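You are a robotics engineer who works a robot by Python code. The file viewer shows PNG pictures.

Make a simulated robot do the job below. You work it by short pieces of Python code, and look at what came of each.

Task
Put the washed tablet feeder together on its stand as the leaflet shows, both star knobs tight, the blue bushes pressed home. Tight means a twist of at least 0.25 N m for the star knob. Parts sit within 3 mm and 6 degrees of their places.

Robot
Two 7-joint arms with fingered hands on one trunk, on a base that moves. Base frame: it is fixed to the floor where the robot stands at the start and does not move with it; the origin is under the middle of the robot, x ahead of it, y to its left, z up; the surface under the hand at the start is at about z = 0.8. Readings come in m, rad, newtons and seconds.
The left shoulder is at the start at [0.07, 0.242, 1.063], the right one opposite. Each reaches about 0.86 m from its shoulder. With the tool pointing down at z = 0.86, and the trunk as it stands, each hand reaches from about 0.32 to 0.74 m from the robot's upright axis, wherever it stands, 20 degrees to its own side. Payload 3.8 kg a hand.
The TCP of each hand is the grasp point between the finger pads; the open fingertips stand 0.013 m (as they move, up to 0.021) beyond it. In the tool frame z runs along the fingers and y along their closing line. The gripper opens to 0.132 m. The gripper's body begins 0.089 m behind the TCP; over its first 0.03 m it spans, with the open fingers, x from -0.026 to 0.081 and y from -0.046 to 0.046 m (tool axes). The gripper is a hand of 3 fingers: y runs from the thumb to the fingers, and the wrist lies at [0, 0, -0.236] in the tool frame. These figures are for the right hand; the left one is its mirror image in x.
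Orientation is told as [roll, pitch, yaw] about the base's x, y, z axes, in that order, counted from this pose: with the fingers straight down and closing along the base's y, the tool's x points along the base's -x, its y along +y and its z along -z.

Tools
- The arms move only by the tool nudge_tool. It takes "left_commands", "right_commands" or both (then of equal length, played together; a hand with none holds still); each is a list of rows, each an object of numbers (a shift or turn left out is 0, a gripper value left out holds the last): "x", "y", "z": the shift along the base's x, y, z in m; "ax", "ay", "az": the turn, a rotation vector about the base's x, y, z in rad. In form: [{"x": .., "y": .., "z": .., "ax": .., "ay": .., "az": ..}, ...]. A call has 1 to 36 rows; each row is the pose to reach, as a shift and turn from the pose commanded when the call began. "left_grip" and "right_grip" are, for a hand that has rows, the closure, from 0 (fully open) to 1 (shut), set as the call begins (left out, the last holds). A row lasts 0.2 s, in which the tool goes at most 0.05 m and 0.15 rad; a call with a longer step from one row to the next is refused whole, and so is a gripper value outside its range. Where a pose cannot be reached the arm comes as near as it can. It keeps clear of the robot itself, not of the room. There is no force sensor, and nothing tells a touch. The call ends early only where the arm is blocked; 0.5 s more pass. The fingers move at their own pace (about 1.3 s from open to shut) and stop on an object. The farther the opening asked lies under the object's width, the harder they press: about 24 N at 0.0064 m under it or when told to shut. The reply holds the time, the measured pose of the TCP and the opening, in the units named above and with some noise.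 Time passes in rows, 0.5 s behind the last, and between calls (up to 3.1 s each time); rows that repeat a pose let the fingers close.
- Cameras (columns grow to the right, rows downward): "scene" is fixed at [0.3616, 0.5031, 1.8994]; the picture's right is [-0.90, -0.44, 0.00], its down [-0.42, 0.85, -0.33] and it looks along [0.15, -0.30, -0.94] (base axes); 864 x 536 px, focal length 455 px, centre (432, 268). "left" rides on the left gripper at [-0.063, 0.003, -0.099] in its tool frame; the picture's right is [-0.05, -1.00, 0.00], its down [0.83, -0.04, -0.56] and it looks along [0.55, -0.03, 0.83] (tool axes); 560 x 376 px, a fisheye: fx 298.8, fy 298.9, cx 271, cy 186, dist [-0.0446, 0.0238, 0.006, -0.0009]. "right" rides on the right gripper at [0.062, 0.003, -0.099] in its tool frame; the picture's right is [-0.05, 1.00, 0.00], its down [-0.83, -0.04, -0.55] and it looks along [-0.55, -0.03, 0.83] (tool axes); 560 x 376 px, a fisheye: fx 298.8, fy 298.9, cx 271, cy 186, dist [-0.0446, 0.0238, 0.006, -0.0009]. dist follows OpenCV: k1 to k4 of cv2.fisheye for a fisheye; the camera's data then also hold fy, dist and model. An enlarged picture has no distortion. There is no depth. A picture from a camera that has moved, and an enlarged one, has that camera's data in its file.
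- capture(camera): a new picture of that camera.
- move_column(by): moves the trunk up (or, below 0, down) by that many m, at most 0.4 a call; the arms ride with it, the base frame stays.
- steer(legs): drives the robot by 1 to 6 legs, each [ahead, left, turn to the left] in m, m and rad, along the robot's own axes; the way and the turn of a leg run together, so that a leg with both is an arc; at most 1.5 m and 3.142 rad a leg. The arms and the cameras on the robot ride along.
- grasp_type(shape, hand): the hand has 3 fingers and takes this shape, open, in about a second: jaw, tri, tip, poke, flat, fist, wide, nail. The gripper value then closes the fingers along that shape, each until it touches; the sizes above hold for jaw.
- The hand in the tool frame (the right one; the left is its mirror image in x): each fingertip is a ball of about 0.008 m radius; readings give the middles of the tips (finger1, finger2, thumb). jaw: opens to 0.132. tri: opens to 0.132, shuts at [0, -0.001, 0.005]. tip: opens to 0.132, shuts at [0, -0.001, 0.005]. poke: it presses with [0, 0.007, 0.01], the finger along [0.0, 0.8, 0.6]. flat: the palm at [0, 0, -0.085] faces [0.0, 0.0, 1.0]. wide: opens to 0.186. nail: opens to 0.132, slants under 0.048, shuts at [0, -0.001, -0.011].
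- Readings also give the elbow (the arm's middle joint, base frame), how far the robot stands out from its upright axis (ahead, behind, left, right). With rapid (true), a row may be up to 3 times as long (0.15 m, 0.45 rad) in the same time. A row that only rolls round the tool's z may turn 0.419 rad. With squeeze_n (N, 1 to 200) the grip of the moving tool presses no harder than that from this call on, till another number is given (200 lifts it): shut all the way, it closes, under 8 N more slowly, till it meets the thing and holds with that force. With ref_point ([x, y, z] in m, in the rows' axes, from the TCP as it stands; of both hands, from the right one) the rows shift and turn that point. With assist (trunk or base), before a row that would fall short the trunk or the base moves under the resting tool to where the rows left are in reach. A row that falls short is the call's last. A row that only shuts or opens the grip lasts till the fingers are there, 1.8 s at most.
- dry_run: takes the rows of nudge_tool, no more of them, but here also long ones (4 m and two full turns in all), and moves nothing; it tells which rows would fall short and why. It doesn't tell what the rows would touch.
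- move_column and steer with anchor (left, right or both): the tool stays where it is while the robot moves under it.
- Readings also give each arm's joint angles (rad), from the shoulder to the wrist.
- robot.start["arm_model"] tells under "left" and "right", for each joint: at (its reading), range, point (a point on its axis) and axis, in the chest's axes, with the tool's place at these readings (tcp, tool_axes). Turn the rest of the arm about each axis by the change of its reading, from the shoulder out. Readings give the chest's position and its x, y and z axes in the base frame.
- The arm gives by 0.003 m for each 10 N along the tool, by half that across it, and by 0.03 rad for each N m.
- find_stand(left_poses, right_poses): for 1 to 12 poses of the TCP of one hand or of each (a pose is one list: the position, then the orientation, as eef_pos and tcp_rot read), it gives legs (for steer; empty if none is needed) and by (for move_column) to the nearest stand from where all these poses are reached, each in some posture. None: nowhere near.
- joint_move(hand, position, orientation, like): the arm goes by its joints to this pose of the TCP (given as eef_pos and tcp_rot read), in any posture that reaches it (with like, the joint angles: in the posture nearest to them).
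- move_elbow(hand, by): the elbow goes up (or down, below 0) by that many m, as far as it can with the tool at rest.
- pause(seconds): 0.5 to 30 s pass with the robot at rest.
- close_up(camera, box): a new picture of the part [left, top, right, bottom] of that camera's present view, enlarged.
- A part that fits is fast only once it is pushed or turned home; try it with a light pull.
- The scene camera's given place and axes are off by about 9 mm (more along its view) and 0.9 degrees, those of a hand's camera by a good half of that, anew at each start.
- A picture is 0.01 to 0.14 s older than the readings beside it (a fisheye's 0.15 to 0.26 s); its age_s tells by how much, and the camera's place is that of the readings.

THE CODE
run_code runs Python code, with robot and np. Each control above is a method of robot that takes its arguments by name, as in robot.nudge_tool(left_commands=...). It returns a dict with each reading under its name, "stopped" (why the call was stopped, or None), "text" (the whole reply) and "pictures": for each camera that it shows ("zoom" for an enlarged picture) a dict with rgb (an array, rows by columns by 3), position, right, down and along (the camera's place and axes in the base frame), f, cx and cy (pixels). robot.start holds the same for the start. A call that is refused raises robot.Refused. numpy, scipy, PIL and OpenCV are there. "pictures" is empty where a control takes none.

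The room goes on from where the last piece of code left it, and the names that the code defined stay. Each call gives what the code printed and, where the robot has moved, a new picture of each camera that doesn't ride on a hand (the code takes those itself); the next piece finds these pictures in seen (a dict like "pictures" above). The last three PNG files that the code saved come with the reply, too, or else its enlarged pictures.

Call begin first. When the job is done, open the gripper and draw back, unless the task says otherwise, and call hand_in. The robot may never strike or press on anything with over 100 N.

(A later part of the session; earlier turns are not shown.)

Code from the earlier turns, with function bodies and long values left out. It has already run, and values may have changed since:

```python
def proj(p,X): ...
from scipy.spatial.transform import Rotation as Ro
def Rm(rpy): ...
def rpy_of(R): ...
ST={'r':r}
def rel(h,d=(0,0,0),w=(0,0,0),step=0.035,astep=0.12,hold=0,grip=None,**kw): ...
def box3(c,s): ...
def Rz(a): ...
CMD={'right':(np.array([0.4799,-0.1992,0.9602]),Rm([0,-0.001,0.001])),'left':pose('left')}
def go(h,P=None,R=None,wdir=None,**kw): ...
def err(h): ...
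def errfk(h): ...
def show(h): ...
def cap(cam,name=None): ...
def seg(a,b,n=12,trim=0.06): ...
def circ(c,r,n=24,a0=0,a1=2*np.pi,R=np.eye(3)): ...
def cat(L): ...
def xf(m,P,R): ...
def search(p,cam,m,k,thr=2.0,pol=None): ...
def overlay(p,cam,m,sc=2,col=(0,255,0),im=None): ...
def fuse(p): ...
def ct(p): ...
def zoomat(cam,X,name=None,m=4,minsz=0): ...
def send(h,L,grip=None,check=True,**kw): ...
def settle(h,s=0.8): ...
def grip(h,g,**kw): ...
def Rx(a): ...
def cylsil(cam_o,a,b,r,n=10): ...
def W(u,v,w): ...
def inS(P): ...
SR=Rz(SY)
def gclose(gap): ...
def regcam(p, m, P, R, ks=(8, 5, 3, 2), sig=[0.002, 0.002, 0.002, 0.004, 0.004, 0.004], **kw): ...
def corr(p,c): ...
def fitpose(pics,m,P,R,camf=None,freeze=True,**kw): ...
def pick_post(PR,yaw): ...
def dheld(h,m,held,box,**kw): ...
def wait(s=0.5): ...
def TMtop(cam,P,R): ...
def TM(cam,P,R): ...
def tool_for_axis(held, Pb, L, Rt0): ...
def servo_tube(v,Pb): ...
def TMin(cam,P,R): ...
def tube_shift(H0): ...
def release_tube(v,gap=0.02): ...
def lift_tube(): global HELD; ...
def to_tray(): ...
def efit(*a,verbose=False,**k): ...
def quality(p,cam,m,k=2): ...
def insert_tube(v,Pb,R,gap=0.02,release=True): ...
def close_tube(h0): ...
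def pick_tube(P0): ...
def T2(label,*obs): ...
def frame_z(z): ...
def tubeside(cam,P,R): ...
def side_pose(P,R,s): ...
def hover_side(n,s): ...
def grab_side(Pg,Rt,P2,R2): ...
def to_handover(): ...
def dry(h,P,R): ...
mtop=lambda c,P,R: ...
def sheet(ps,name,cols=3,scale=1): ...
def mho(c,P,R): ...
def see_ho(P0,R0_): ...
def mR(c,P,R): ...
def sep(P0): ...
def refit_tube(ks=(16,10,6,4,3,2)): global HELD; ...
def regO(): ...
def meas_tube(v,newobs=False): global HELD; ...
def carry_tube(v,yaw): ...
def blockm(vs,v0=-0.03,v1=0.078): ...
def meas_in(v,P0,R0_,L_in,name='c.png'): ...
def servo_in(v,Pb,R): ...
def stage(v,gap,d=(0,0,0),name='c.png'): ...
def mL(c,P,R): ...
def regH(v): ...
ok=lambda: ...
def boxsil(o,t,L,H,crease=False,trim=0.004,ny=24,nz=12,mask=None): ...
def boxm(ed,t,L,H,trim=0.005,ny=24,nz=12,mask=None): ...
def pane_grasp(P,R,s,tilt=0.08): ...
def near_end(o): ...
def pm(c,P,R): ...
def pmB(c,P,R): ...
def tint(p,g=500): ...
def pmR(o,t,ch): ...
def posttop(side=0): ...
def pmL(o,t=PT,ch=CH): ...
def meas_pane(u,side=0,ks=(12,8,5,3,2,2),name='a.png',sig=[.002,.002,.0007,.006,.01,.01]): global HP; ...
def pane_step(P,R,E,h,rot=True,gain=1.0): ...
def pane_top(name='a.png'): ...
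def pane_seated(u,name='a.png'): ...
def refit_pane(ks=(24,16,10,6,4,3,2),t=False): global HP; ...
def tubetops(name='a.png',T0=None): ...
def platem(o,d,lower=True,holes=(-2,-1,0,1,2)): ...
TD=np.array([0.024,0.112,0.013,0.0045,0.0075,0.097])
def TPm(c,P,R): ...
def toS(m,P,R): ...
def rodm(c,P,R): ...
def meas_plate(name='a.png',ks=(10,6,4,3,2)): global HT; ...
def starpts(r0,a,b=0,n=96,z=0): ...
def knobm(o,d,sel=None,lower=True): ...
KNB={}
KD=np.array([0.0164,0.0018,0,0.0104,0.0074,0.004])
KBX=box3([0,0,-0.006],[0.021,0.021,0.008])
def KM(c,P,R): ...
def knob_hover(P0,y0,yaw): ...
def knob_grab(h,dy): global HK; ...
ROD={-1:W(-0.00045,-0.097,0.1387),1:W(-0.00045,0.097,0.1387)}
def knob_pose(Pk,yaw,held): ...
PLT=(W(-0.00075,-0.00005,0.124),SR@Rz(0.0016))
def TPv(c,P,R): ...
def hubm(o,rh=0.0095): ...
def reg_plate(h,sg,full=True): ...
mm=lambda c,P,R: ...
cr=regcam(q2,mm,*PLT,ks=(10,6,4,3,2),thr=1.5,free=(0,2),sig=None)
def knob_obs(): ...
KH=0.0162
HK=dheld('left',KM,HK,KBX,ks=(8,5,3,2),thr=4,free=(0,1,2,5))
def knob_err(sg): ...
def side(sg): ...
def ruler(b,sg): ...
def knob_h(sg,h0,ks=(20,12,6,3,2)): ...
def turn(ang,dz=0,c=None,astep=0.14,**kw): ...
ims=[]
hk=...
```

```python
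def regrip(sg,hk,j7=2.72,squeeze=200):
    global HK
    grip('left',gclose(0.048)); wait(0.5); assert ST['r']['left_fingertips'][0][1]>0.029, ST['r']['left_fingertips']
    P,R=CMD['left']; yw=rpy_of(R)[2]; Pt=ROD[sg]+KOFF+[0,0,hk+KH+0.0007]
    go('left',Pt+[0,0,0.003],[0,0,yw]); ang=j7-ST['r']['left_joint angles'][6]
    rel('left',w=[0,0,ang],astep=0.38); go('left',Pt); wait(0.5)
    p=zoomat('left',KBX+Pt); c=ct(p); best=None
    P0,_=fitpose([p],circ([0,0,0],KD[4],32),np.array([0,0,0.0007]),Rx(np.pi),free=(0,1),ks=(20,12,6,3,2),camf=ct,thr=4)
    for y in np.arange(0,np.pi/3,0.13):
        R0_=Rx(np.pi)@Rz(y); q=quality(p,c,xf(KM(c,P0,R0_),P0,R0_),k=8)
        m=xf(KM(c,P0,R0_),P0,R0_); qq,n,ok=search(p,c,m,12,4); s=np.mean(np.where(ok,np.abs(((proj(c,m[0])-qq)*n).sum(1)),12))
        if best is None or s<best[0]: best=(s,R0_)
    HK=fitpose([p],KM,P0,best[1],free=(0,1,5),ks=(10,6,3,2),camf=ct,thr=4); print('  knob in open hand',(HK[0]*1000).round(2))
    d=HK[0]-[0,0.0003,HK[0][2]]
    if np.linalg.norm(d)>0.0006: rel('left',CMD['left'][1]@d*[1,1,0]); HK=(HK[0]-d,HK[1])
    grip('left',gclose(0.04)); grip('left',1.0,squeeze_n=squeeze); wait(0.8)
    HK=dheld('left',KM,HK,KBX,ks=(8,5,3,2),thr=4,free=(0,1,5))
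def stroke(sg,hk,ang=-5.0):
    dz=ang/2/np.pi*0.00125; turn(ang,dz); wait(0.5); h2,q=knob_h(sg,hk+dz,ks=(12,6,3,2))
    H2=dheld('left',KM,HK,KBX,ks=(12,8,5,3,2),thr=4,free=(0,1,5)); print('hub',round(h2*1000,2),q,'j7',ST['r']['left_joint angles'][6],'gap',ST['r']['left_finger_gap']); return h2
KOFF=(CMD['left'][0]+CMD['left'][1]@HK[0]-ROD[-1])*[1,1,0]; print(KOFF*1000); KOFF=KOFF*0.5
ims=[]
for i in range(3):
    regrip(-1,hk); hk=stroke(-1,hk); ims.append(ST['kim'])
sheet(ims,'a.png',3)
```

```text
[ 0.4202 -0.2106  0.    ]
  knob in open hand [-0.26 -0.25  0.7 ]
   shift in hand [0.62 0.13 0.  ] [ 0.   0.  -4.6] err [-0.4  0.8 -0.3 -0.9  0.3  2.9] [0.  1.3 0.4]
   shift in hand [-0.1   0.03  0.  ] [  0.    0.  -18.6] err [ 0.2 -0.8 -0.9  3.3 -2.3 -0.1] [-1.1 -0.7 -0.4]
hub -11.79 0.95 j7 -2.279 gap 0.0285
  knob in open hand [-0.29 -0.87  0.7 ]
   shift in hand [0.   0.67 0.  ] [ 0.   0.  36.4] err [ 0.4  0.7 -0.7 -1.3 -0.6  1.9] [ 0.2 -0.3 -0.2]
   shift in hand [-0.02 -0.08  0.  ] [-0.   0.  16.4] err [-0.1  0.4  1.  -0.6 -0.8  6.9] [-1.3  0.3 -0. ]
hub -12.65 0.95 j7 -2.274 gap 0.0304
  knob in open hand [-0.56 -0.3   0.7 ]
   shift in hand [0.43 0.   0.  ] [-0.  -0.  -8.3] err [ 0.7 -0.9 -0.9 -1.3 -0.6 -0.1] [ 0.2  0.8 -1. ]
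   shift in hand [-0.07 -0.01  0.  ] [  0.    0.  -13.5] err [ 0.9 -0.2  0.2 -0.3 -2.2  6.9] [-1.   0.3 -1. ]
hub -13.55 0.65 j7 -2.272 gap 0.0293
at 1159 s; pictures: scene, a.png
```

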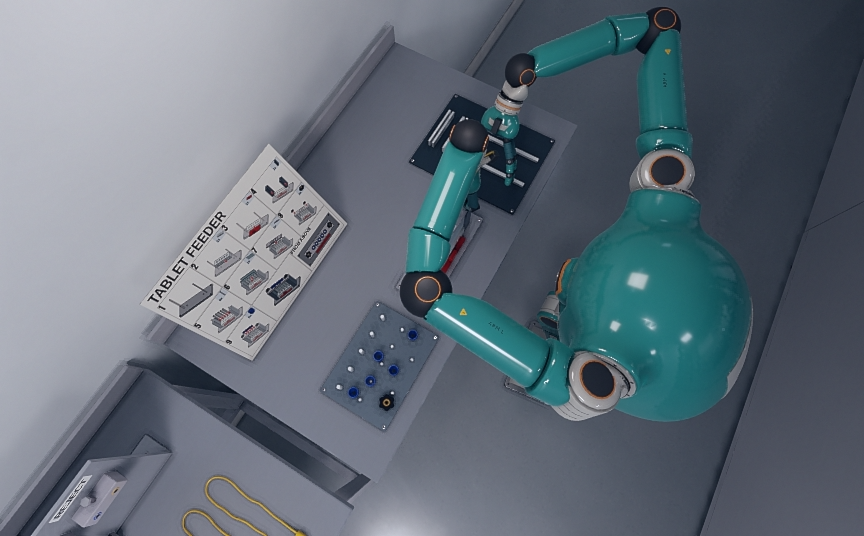

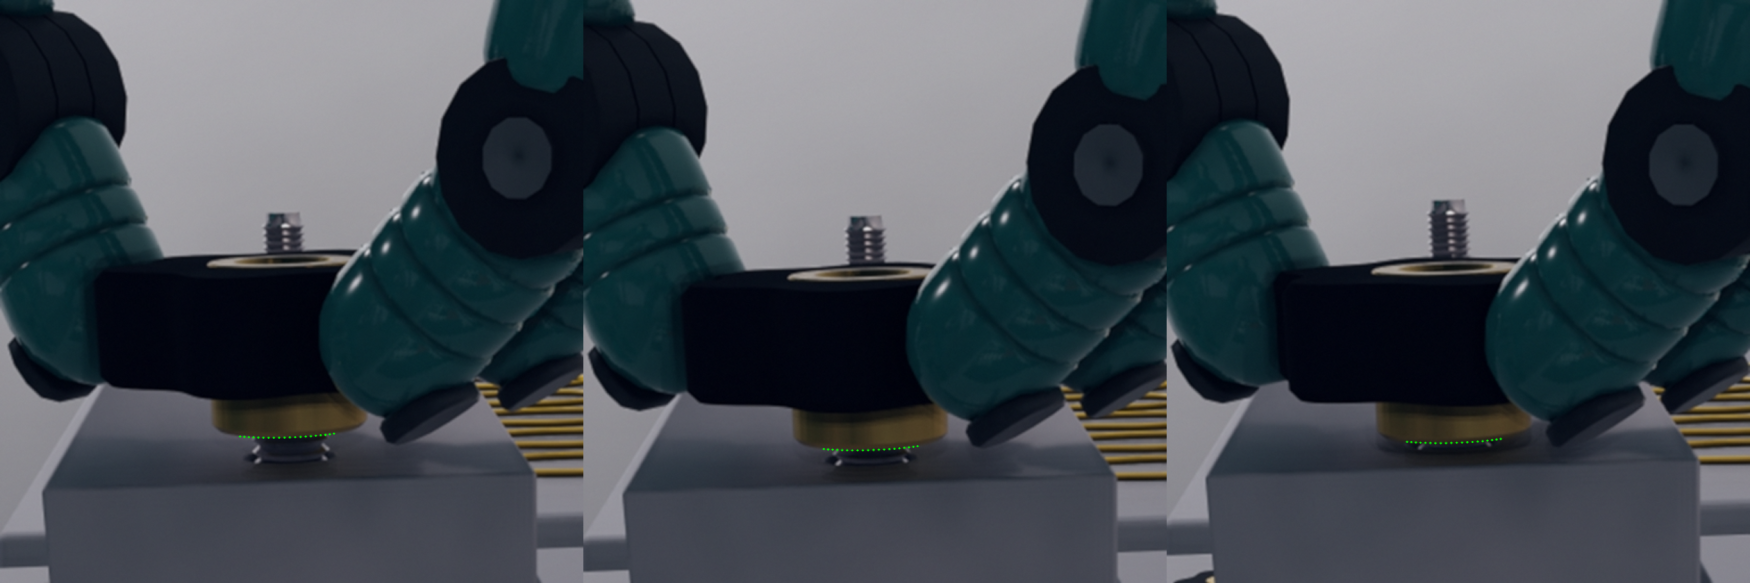

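```python
def yaw_of(R): return np.arctan2(R[1,1],R[0,1])
def wrap(a): return (a+np.pi)%(2*np.pi)-np.pi
def twist_state(sg):
    global HK
    p=zoomat('left',KBX+CMD['left'][0]); H2=fitpose([p],KM,*HK,free=(0,1,5),ks=(24,16,10,6,3,2),camf=ct,thr=4); ST['kov']=ST['ov'][0]
    slip=Ro.from_matrix(H2[1]@HK[1].T).as_rotvec()[2]; HK=H2; q=quality(p,ct(p),xf(KM(ct(p),*HK),*HK))
    lag=wrap(yaw_of(fuse(p)[1])-yaw_of(CMD['left'][1])); e=err('left')[5]; f=errfk('left')[5]
    return slip,lag,e,f,q
regrip(-1,hk); turn(-2.8,-0.00055); wait(0.5); cum=0
for i in range(18):
    s,lag,e,f,q=twist_state(-1); cum+=s
    print('j7 %.2f slip %.0f cum %.0f lag %.1f read %.1f fk %.1f q %.2f'%(ST['r']['left_joint angles'][6],s*1000,cum*1000,lag*1000,e,f,q))
    if abs(cum)>0.09 or ST['r']['left_joint angles'][6]<-2.6: break
    turn(-0.15,-0.00003,astep=0.08); wait(0.5)
hk,q=knob_h(-1,-0.0143,ks=(12,6,3,2)); print(hk); sheet([ST['kim'],ST['kov']],'a.png',2)
```

```text
knob in open hand [-1.   -0.32  0.7 ]
   shift in hand [0.64 0.82 0.  ] [ 0.  -0.  11.6] err [-0.   0.5  0.4 -1.9 -2.5  1.9] [ 1.8  1.3 -0.4]
j7 -0.11 slip 9 cum 9 lag 4.9 read 4.9 fk 4.7 q 0.66
j7 -0.26 slip -1 cum 8 lag 4.1 read 4.9 fk 4.7 q 0.60
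j7 -0.41 slip 1 cum 9 lag 0.1 read -1.1 fk 1.9 q 0.64
j7 -0.56 slip 4 cum 13 lag 0.4 read 2.9 fk 0.3 q 0.62
j7 -0.70 slip 0 cum 13 lag -0.6 read -0.1 fk -0.1 q 0.67
j7 -0.85 slip -2 cum 11 lag 0.5 read 0.9 fk 0.8 q 0.67
j7 -1.00 slip 2 cum 13 lag -0.5 read -2.1 fk -1.2 q 0.64
j7 -1.14 slip 4 cum 17 lag -0.1 read 0.9 fk 0.7 q 0.66
j7 -1.28 slip 0 cum 18 lag 3.4 read 3.9 fk 4.8 q 0.65
j7 -1.43 slip 2 cum 20 lag 7.4 read 7.9 fk 8.7 q 0.61
j7 -1.58 slip -0 cum 20 lag -0.0 read -1.1 fk 1.3 q 0.62
j7 -1.73 slip 5 cum 25 lag -0.4 read -1.1 fk -0.0 q 0.59
j7 -1.88 slip 5 cum 30 lag 2.6 read 0.9 fk 3.3 q 0.60
j7 -2.02 slip 4 cum 34 lag 4.1 read 3.9 fk 5.6 q 0.58
j7 -2.18 slip -5 cum 29 lag 1.7 read 1.9 fk 2.1 q 0.60
j7 -2.33 slip -1 cum 28 lag 2.1 read 2.9 fk 2.4 q 0.58
j7 -2.47 slip 3 cum 30 lag 3.6 read 4.9 fk 4.7 q 0.58
j7 -2.62 slip -1 cum 29 lag 7.4 read 8.9 fk 7.7 q 0.60
-0.014572911298626479
at 1197 s; pictures: scene, a.png
```

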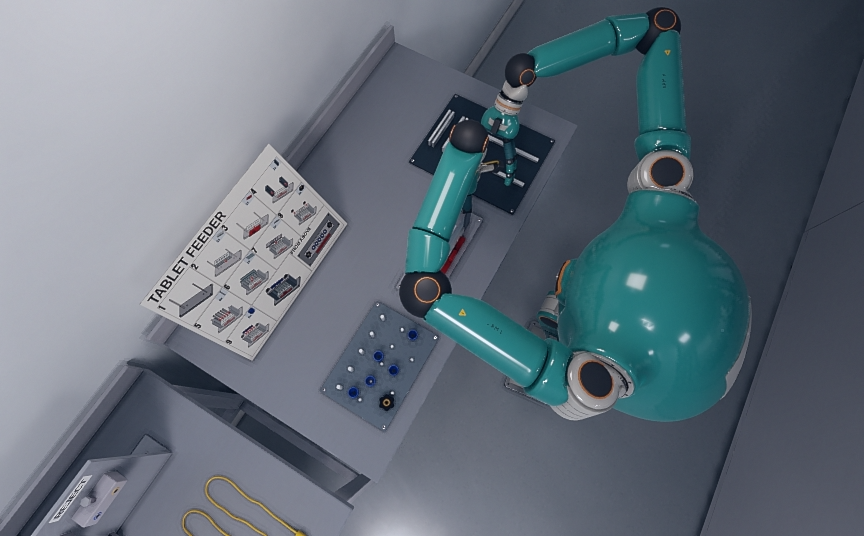

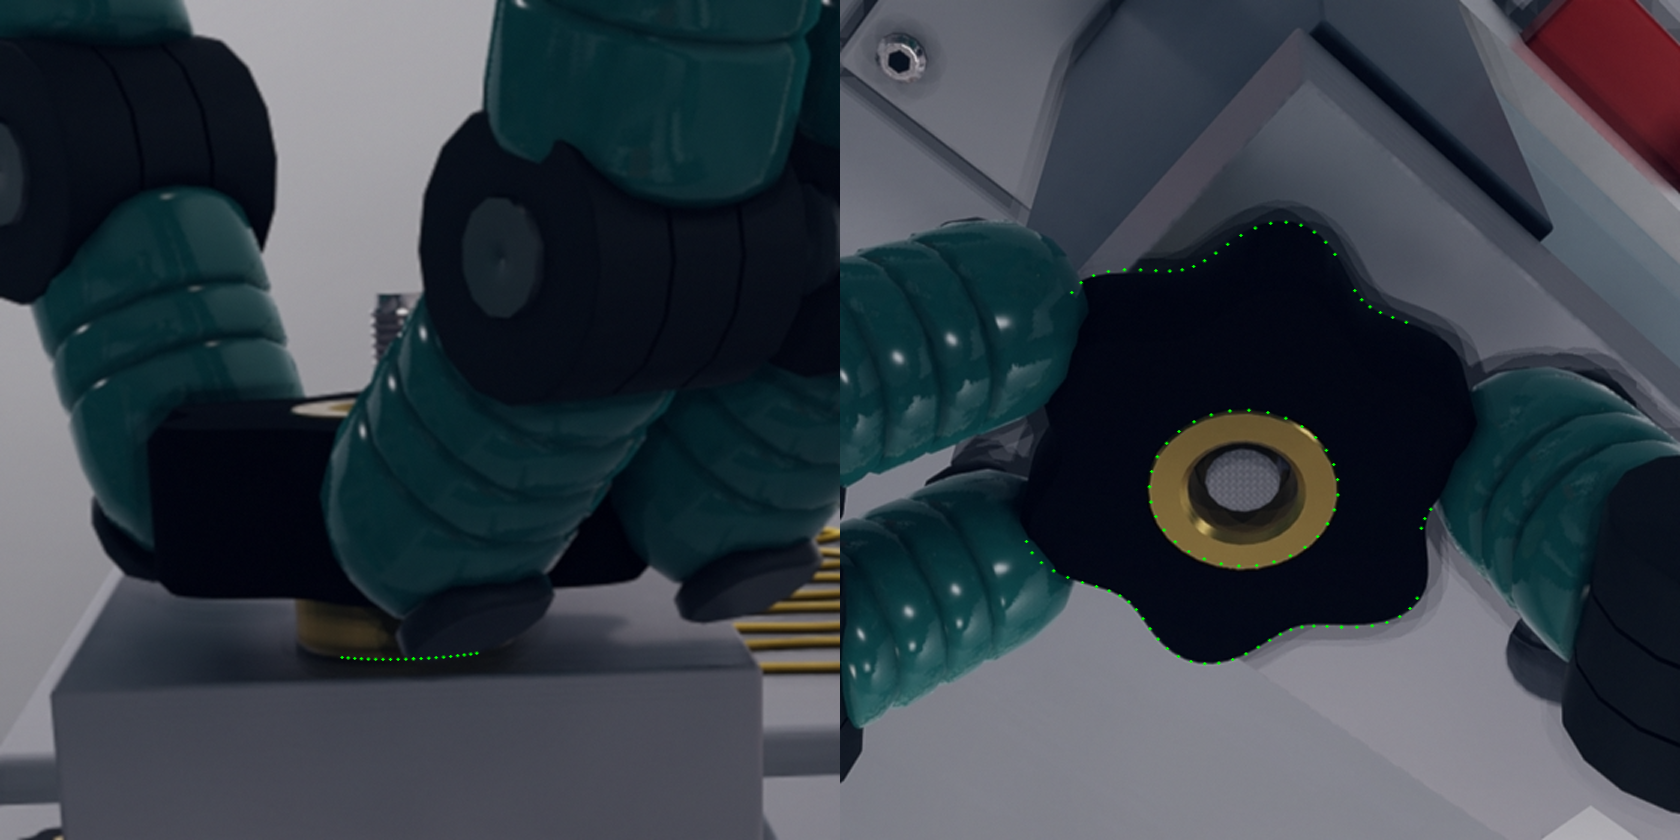

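```python
def tighten(sg,n=20,da=0.12,cumlim=0.25):
    cum=0
    for i in range(n):
        s,lag,e,f,q=twist_state(sg); cum+=s
        print('j7 %.2f slip %.0f cum %.0f lag %.1f read %.1f fk %.1f q %.2f gap %.1f'%(ST['r']['left_joint angles'][6],s*1000,cum*1000,lag*1000,e,f,q,ST['r']['left_finger_gap']*1000))
        if abs(cum)>cumlim or lag>0.028 or ST['r']['left_joint angles'][6]<-2.6: break
        turn(-da,0,astep=0.04); wait(0.5)
regrip(-1,-0.0146,j7=2.0); tighten(-1,cumlim=0.15)
hk,q=knob_h(-1,-0.0146,ks=(6,3,2)); print(hk); sheet([ST['kim'],ST['kov']],'a.png',2)
```

```text
knob in open hand [-0.66  0.34  0.7 ]
   shift in hand [ 0.81 -0.22  0.  ] [ 0.   0.  18.6] err [-0.7 -0.2  0.3  4.5  0.2 -0.1] [ 1.1 -0.  -0. ]
j7 1.91 slip 0 cum 0 lag 1.7 read -0.1 fk 3.0 q 0.68 gap 30.5
j7 1.80 slip -0 cum -0 lag 5.7 read 5.9 fk 8.5 q 0.65 gap 30.4
j7 1.68 slip 2 cum 1 lag 7.8 read 8.9 fk 9.3 q 0.67 gap 30.4
j7 1.56 slip 1 cum 2 lag 7.5 read 8.0 fk 9.1 q 0.60 gap 30.4
j7 1.45 slip -1 cum 1 lag 4.1 read 5.9 fk 3.5 q 0.57 gap 30.4
j7 1.34 slip -16 cum -15 lag 7.9 read 8.9 fk 9.2 q 0.58 gap 30.7
j7 1.22 slip -11 cum -26 lag 7.3 read 8.9 fk 8.2 q 0.56 gap 30.4
j7 1.10 slip -4 cum -29 lag 3.8 read 2.9 fk 5.9 q 0.60 gap 30.3
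j7 0.99 slip -8 cum -37 lag 8.4 read 8.9 fk 10.1 q 0.64 gap 30.3
j7 0.87 slip -9 cum -46 lag 6.4 read 6.9 fk 6.9 q 0.65 gap 30.2
j7 0.76 slip -5 cum -51 lag 12.1 read 14.9 fk 14.9 q 0.68 gap 30.2
j7 0.63 slip -4 cum -55 lag 9.2 read 9.0 fk 10.8 q 0.69 gap 30.2
j7 0.52 slip -13 cum -69 lag 9.9 read 11.9 fk 11.3 q 0.65 gap 29.8
j7 0.41 slip -18 cum -87 lag 10.6 read 12.9 fk 13.0 q 0.61 gap 29.7
j7 0.29 slip -26 cum -113 lag 9.1 read 10.9 fk 10.4 q 0.59 gap 29.7
j7 0.17 slip -1 cum -114 lag 8.9 read 10.9 fk 9.3 q 0.60 gap 29.8
j7 0.05 slip -32 cum -146 lag 12.1 read 14.9 fk 14.4 q 0.54 gap 29.8
j7 -0.06 slip -36 cum -182 lag 14.7 read 15.9 fk 17.1 q 0.54 gap 29.6
-0.014833716391649543
at 1231 s; pictures: scene, a.png
```

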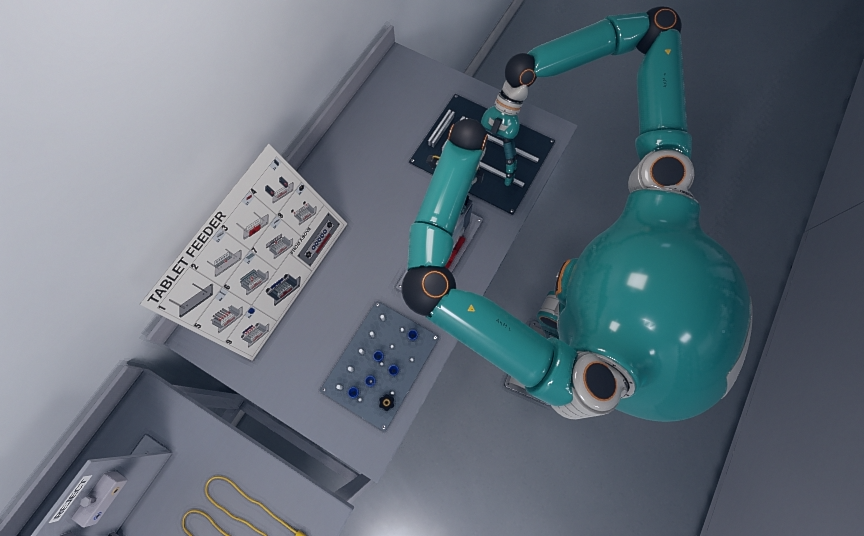

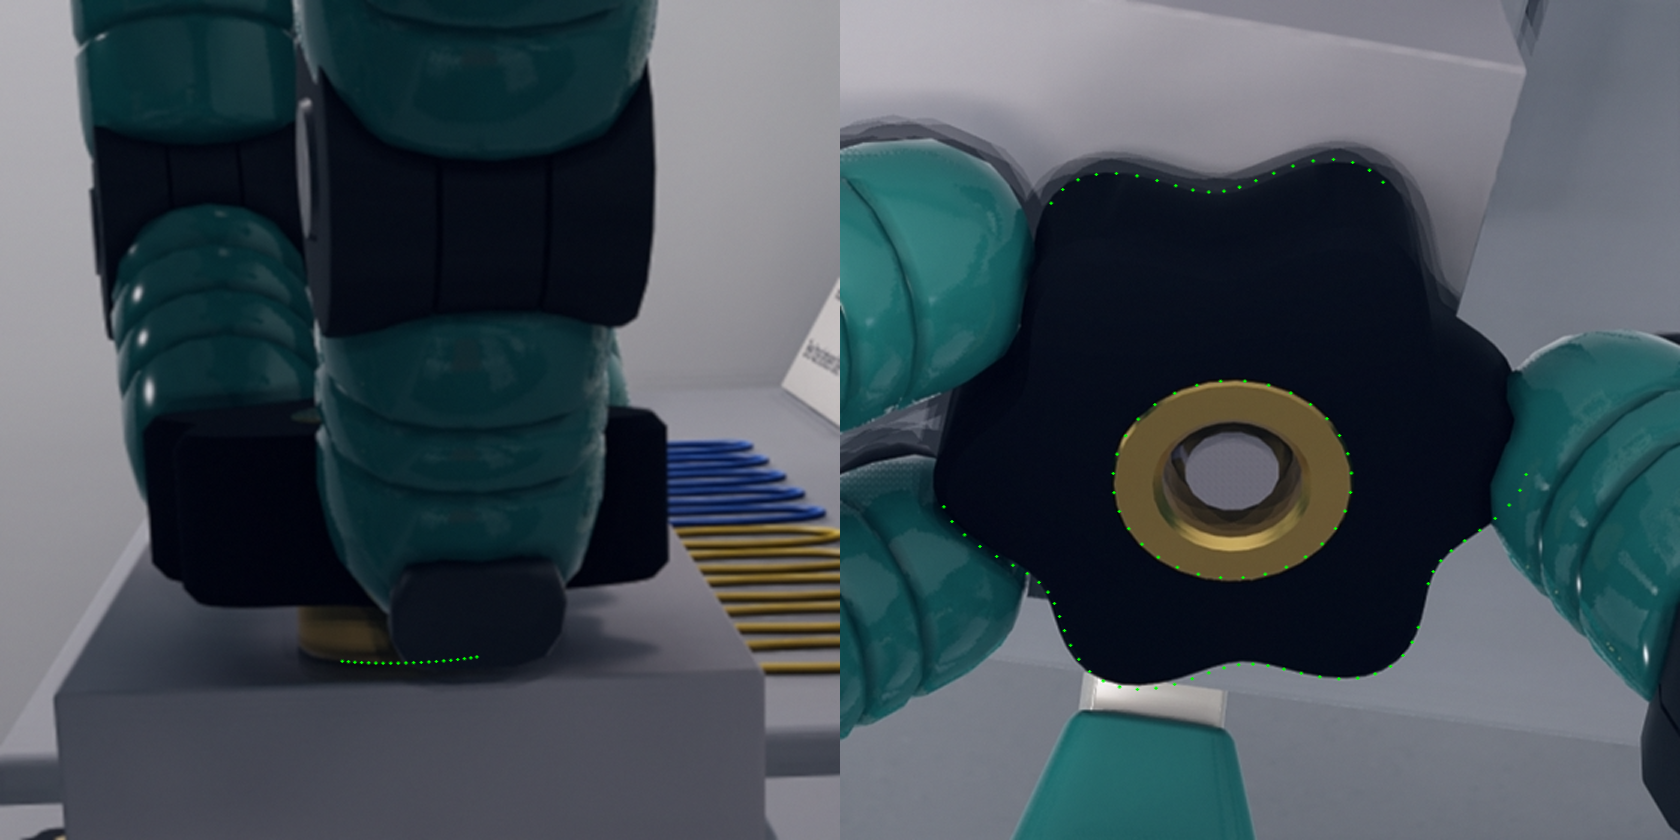

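```python
tighten(-1,n=8,cumlim=0.4)
sheet([ST['kov']],'a.png',1)
```

```text
j7 -0.06 slip 1 cum 1 lag 14.7 read 15.9 fk 17.1 q 0.56 gap 29.6
j7 -0.19 slip -40 cum -39 lag 7.9 read 7.9 fk 10.6 q 0.53 gap 29.3
j7 -0.30 slip -16 cum -55 lag 12.5 read 13.9 fk 15.1 q 0.53 gap 29.3
j7 -0.41 slip -15 cum -69 lag 15.2 read 16.9 fk 17.8 q 0.55 gap 29.2
j7 -0.54 slip -65 cum -134 lag 12.3 read 14.9 fk 12.7 q 0.58 gap 29.2
j7 -0.66 slip -2 cum -136 lag 15.6 read 14.9 fk 16.4 q 0.51 gap 29.2
j7 -0.77 slip -15 cum -152 lag 19.1 read 18.9 fk 19.3 q 0.54 gap 29.2
j7 -0.89 slip -28 cum -180 lag 15.1 read 13.9 fk 15.7 q 0.60 gap 29.3
at 1242 s; pictures: scene, a.png
```

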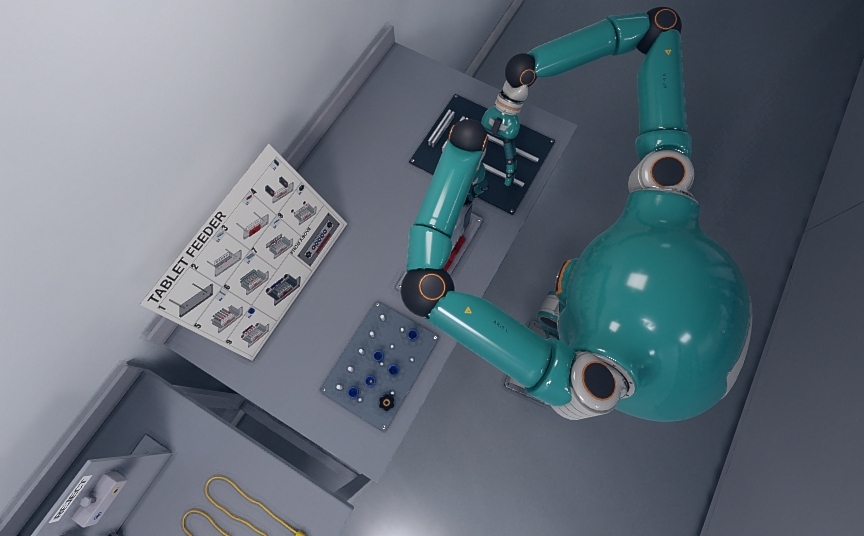

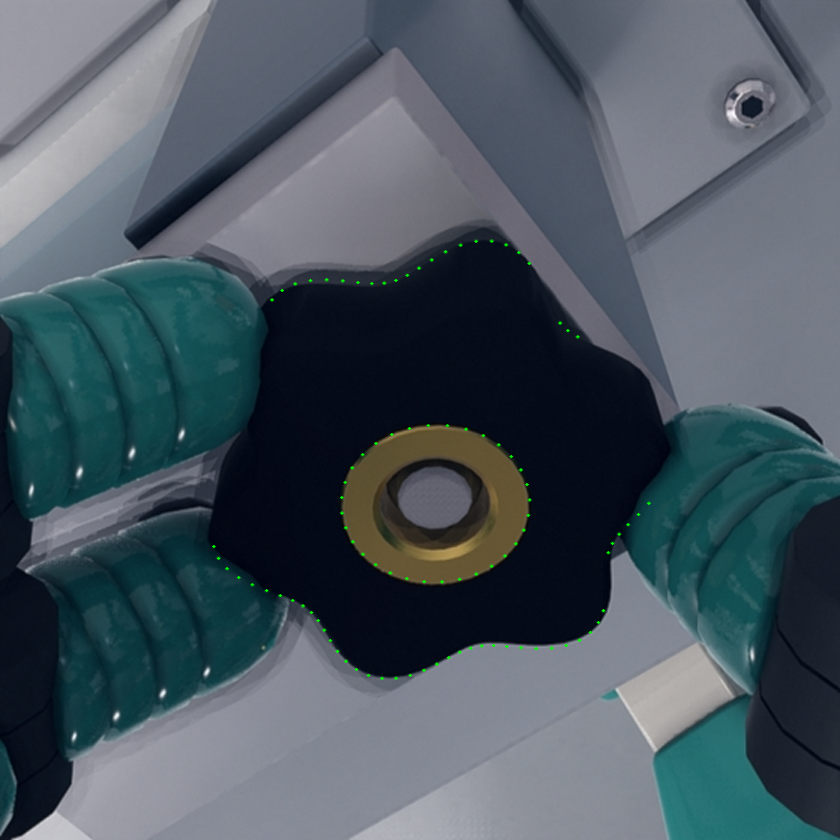

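```python
tighten(-1,n=3,cumlim=0.4); s,lag,e,f,q=twist_state(-1); print('final lag',lag*1000,e,f)
grip('left',gclose(0.05)); wait(0.6); print(np.ravel(ST['r']['left_fingertips'])); assert ST['r']['left_fingertips'][0][1]>0.029
wait(0.5); print('free lag',err('left')[5],errfk('left')[5])
rel('left',[0,0,0.06],step=0.015); go('left',[0.5,0.3,1.02],[0,0,0.6]); go('left',[0.48,0.52,0.95],[0,0,1.0])
h,dy=knob_hover(KNB[1][1]*[1,1,0]+[0,0,0.8218],0.0,1.3)
```

```text
j7 -1.01 slip -52 cum -52 lag 16.7 read 14.9 fk 17.9 q 0.58 gap 29.3
j7 -1.13 slip -23 cum -75 lag 17.2 read 17.9 fk 17.6 q 0.62 gap 28.9
j7 -1.24 slip -11 cum -86 lag 21.8 read 21.9 fk 22.0 q 0.61 gap 28.9
final lag 20.093768613754115 19.947218727835896 19.798737172502808
[-0.0118  0.0336  0.0048  0.0122  0.0331  0.0053 -0.0002 -0.0337  0.004 ]
free lag -1.0587393744699656 0.15304081322737872
left cmd [0.4763 0.525  0.8468] [0.  0.  1.3] err [ 0.5  0.1  1.9 -1.7  1.5 -1. ] gap 0.0436 q [ 1.77  1.88 -1.47  2.05 -1.4   1.29  0.28] t 1259.6
[-0.2201  0.6292  0.    ] -0.05573046773991832 [-0.3726 -0.3673 25.3786]
at 1260 s; pictures: scene, a.png
```

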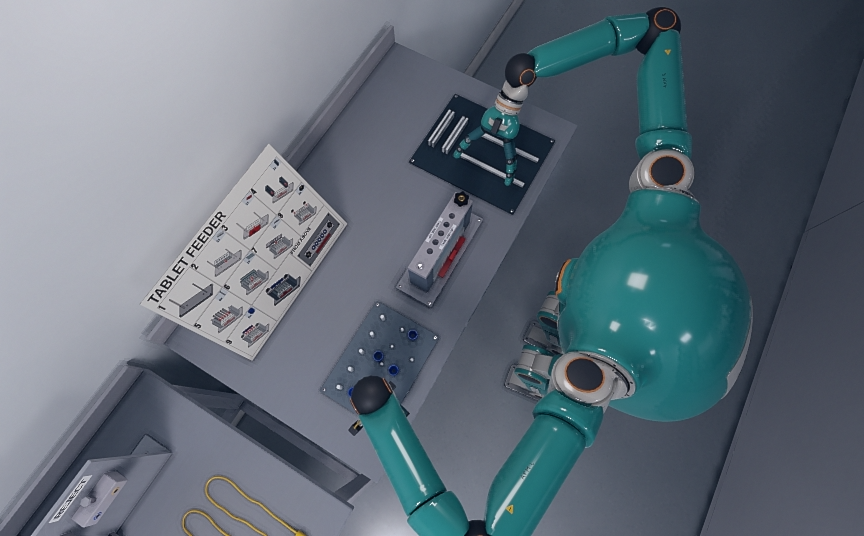

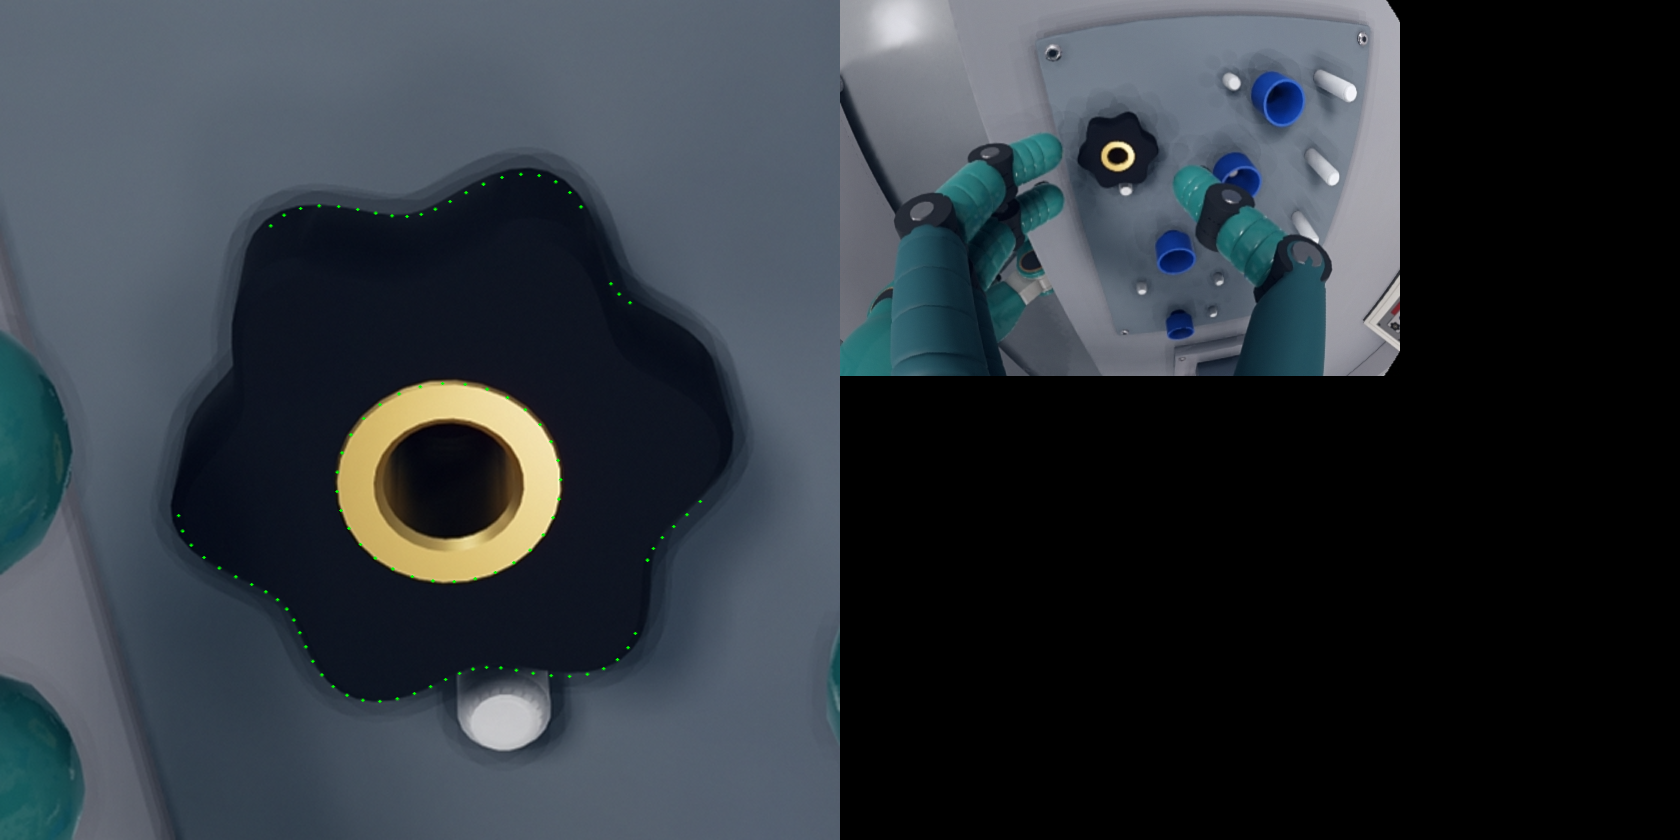

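```python
knob_grab((h[0]-[0,0,0.0008],h[1]),0.15)
go('right',CMD['right'][0]+[0,0,0.1]); go('right',W(-0.1,-0.1,0.22),SR@Rz(0.9)@Rm([0,-0.5,0]))
RO=SR@Rz(0.35)@Rm([0,-0.6,0]); Po=ROD[1]-SR@Rz(0.35)@[0.118,0,0.0237]
print(dry('right',Po,RO)[:200])
go('right',Po+[0,0,0.08],RO); go('right',Po,step=0.02); settle('right'); show('right')
sheet([cap('right')],'b.png',1,1.5)
```

```text
shift in hand [-0.2  -0.21  1.09] [ -0.   -0.  -13.4] err [ 0.2  0.3  0.2 -3.4  5.4 -2. ] [ 0.   1.3 -1. ]
before [-0.2028 -0.5098  1.0897]
0.0337
(0.0319, array([[-0.0124,  0.0238,  0.0051],
       [ 0.0113,  0.0232,  0.0043],
       [-0.0006, -0.0227,  0.0029]]))
   shift in hand [-0.22  2.22 -0.88] [ 19.1 -38.4 -63.2] err [ 0.2  0.3  0.2 -3.4  5.4 -2. ] [ 0.6  1.1 -0.4]
   shift in hand [ 0.02 -0.02  0.05] [-3.4 -0.6  2.5] err [ 0.8  0.6  0.5 -3.4  5.4 -2. ] [ 1.1  1.8 -0.7]
[-0.4054  1.6909  0.2605] [ 0.0411  0.0164 -0.999 ] [-0.1391 -0.99   -0.022 ] 0.0318 [-0.0124  0.0238  0.0051  0.0115  0.0226  0.0055 -0.0006 -0.0227  0.0029]
every row is in reach
right fingertips at the last pose, as now bent (base frame): [[0.395, 0.263, 0.918], [0.414, 0.269, 0.931], [0.447, 0.123, 0.926]]
right cmd [0.4234 0.1939 0.9286] [ 0.    -0.6    0.294] err [-1.7 -0.9  0.6  1.  -6.   1.1] gap 0.1315 q [ 2.57  0.51 -1.6   2.28  1.31 -1.34  0.54] t 1272.8
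at 1273 s; pictures: scene, a.png, b.png
```

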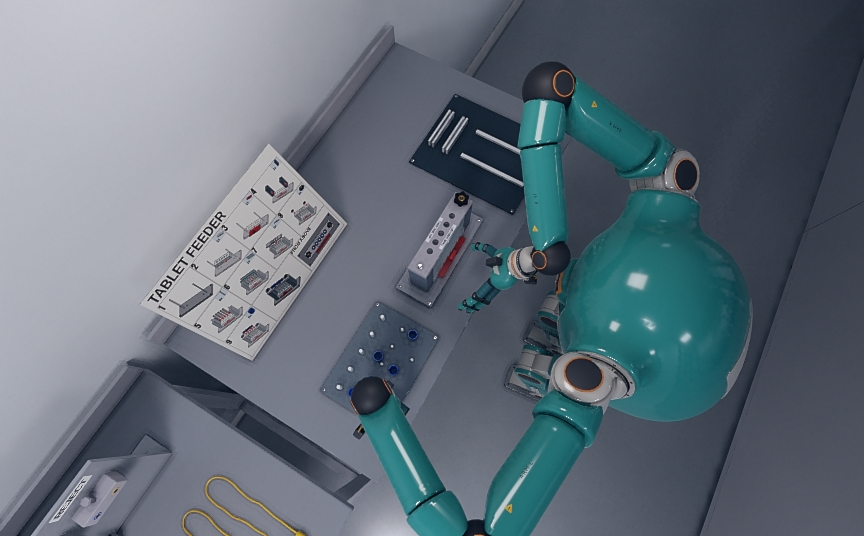

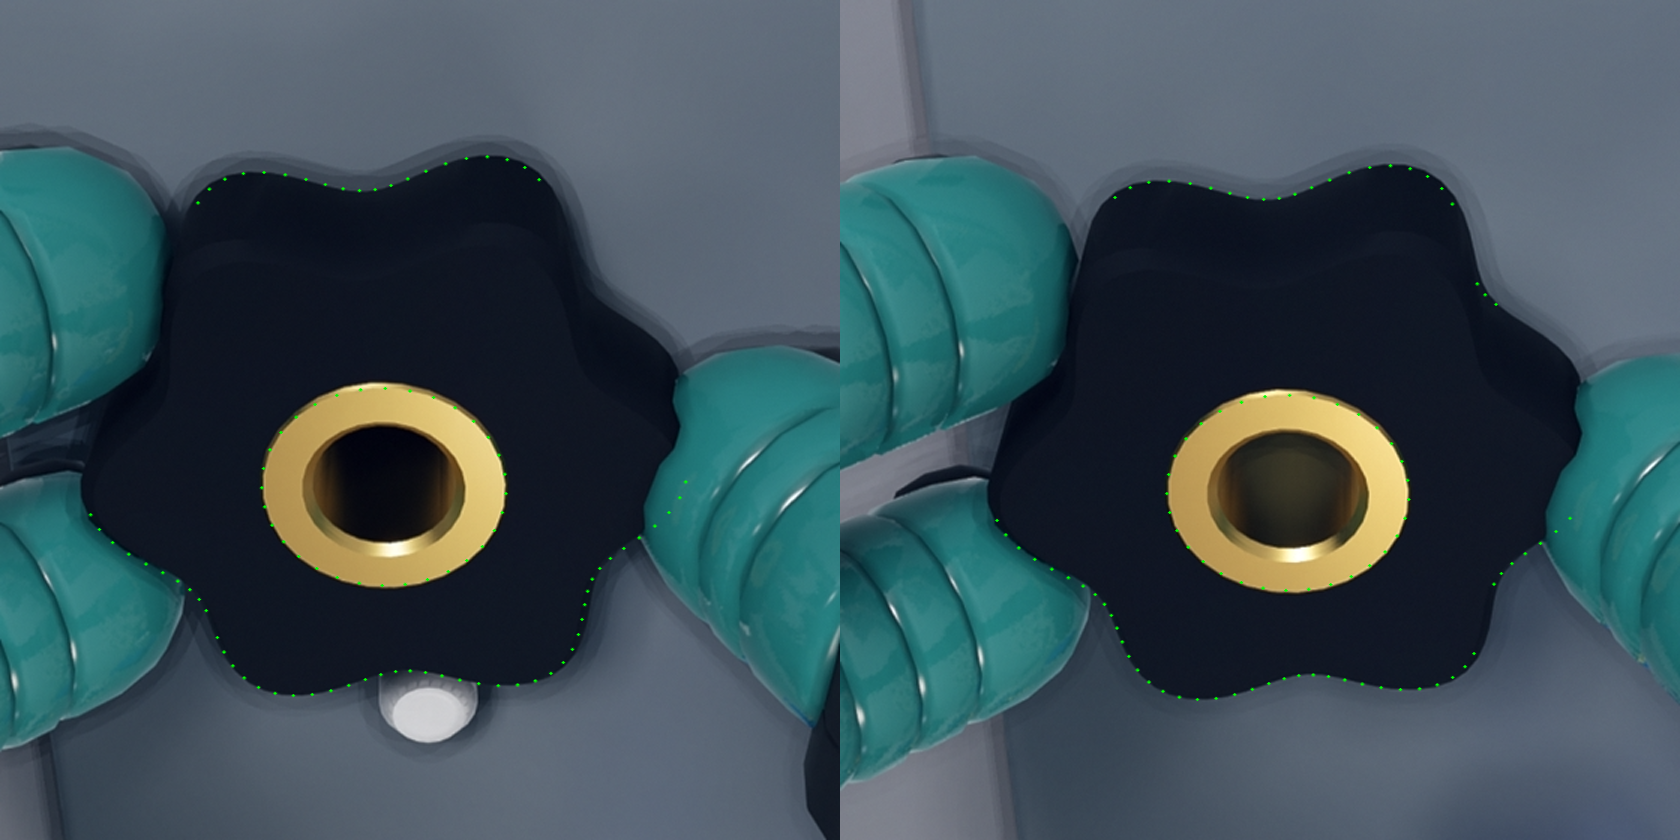

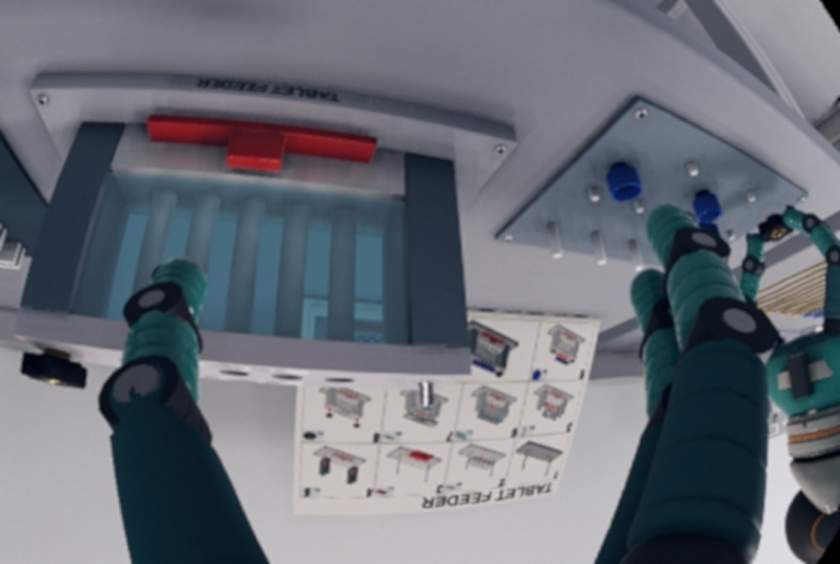

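```python
HK=(HK[0],Ro.from_rotvec(0.5*np.cross(HK[1][:,2],[0,0,-1])).as_matrix()@HK[1])
go('left',CMD['left'][0]*[1,1,0]+[0,0,1.02],step=0.025)
go('left',*knob_pose(ROD[1]+[0,0,0.06],2.0,HK),step=0.025)
yaw0=2.0+2.72-ST['r']['left_joint angles'][6]; print(yaw0)
go('left',*knob_pose(ROD[1]+[0,0,KH+0.005],yaw0,HK),step=0.01); settle('left'); show('left')
q2=zoomat('right',box3(W(0,0.08,0.125),[0.026,0.035,0.02]))
mm=lambda c,P,R:cat([platem(R.T@(c['position']-P),TD,holes=()),cylsil(R.T@(c['position']-P),[0.0003,0.097,0.002],[0.0003,0.097,0.012],0.0038,12)])
cr=regcam(q2,mm,*PLT,ks=(10,6,4,3,2),thr=1.5,free=(1,2),sig=None); FR=fuse(q2); ov=ST['ov']
HK=dheld('left',KM,HK,KBX,ks=(8,5,3,2),thr=4,free=(0,1,2,5)); e=knob_err(1)
b=zoomat('right',box3(ROD[1]+[0,0,0.003],[0.015,0.022,0.02])); b['_f']=FR; c=corr(b,cr); Pk=ROD[1]+SR@e+[0,0,KH]
im=overlay(b,c,xf(hubm(c['position']-Pk,0.008),Pk,np.eye(3)),sc=1.5,col=(255,0,0),im=overlay(b,c,seg(ROD[1]-[0,0,0.015],ROD[1]+[0,0,0.01],25),sc=1.5))
sheet([ov[0][::-1,::-1].copy(),im[::-1,::-1].copy()],'a.png',2)
```

```text
3.0650000000000004
left cmd [0.5369 0.2298 0.9738] [0.008 0.021 3.065] err [-0.3  1.2  0.9  1.3  0.4  1.9] gap 0.0316 q [ 2.25  1.13 -1.42  1.87 -1.24  1.56  2.73] t 1280.8
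  reg right [ 0.   -0.8  -0.29] [0. 0. 0.]
   shift in hand [-0.15 -0.22 -0.1 ] [  0.   -0.  -12.3] err [-0.3  1.2  0.9  1.3  0.4  1.9] [-0.7  0.5 -0. ]
  reg left [0.9  0.37 0.  ] [0. 0. 0.]
hub - rod tip [-1.59  0.25  4.88] [ 0. -0.]
at 1281 s; pictures: scene, a.png
```

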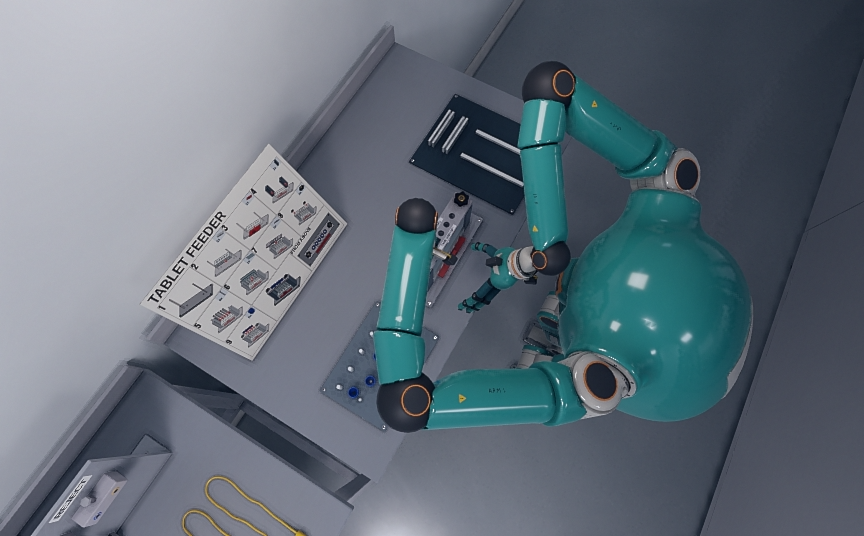

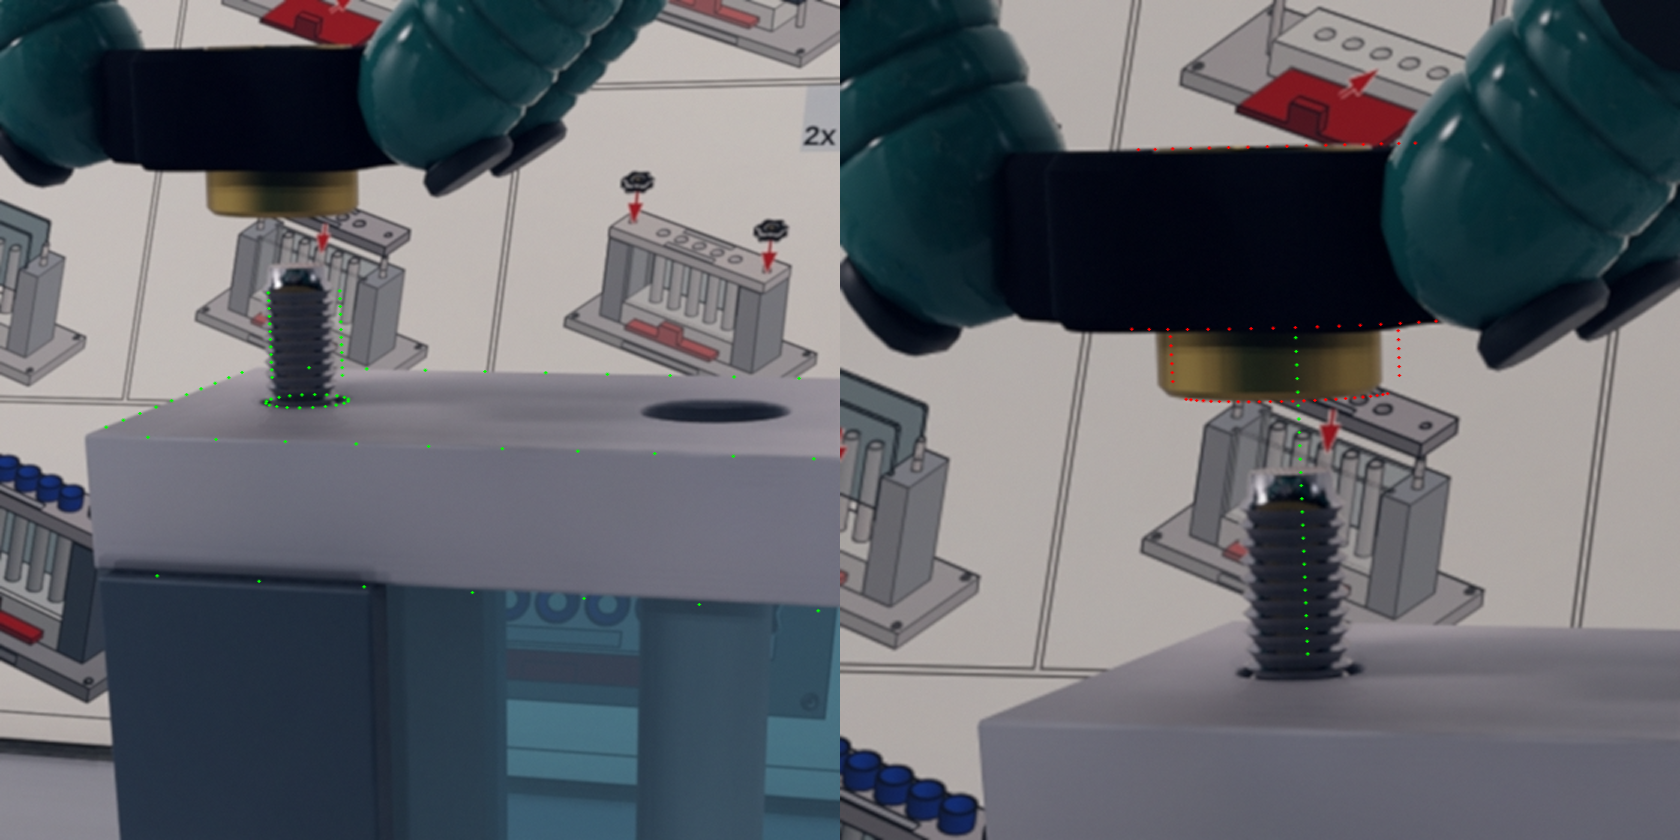

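```python
cr=(cr[0],cr[1]+SR@[0.0002,-0.0006,0])
rel('left',SR@np.r_[-e[:2]+[0.00015,-0.0004],-0.004],step=0.002); wait(0.6); e=knob_err(1); i1=ruler(side(1),1)
assert np.linalg.norm(e[:2]-[0.00015,-0.0004])<0.0008
rel('left',SR@np.r_[(-e[:2]+[0.00015,-0.0004])*0.5,-0.004-e[2]],step=0.001); wait(0.6); hk,q=knob_h(1,-0.004); print(hk,q); z0=CMD['left'][0][2]-hk; assert hk<-0.0032
rel('left',[0,0,-0.004],step=0.001); wait(0.6); hk,q=knob_h(1,hk-0.004); print(hk,q); assert hk<-0.007
for i in range(4):
    rel('left',[0,0,-0.001]); wait(0.6); hk,q=knob_h(1,hk-0.0006); c_=CMD['left'][0][2]-z0; print('hub',round(hk*1000,2),q,'cmd',round(c_*1000,2))
    if hk-c_>0.0009: break
sheet([i1,ST['kim']],'a.png',2)
```

```text
reg left [0.96 0.12 0.  ] [0. 0. 0.]
hub - rod tip [ 0.12 -0.79  1.05] [ 0.001 -0.001]
-0.003502444775568714 0.8
-0.0062557819136859205 0.95
Traceback (most recent call last):
  File "code175", line 6, in <module>
    rel('left',[0,0,-0.004],step=0.001); wait(0.6); hk,q=knob_h(1,hk-0.004); print(hk,q); assert hk<-0.007
                                                                                                 ^^^^^^^^^
AssertionError
at 1286 s; pictures: scene, 2605_zoom.png, 2609_zoom.png, 2613_zoom.png
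```

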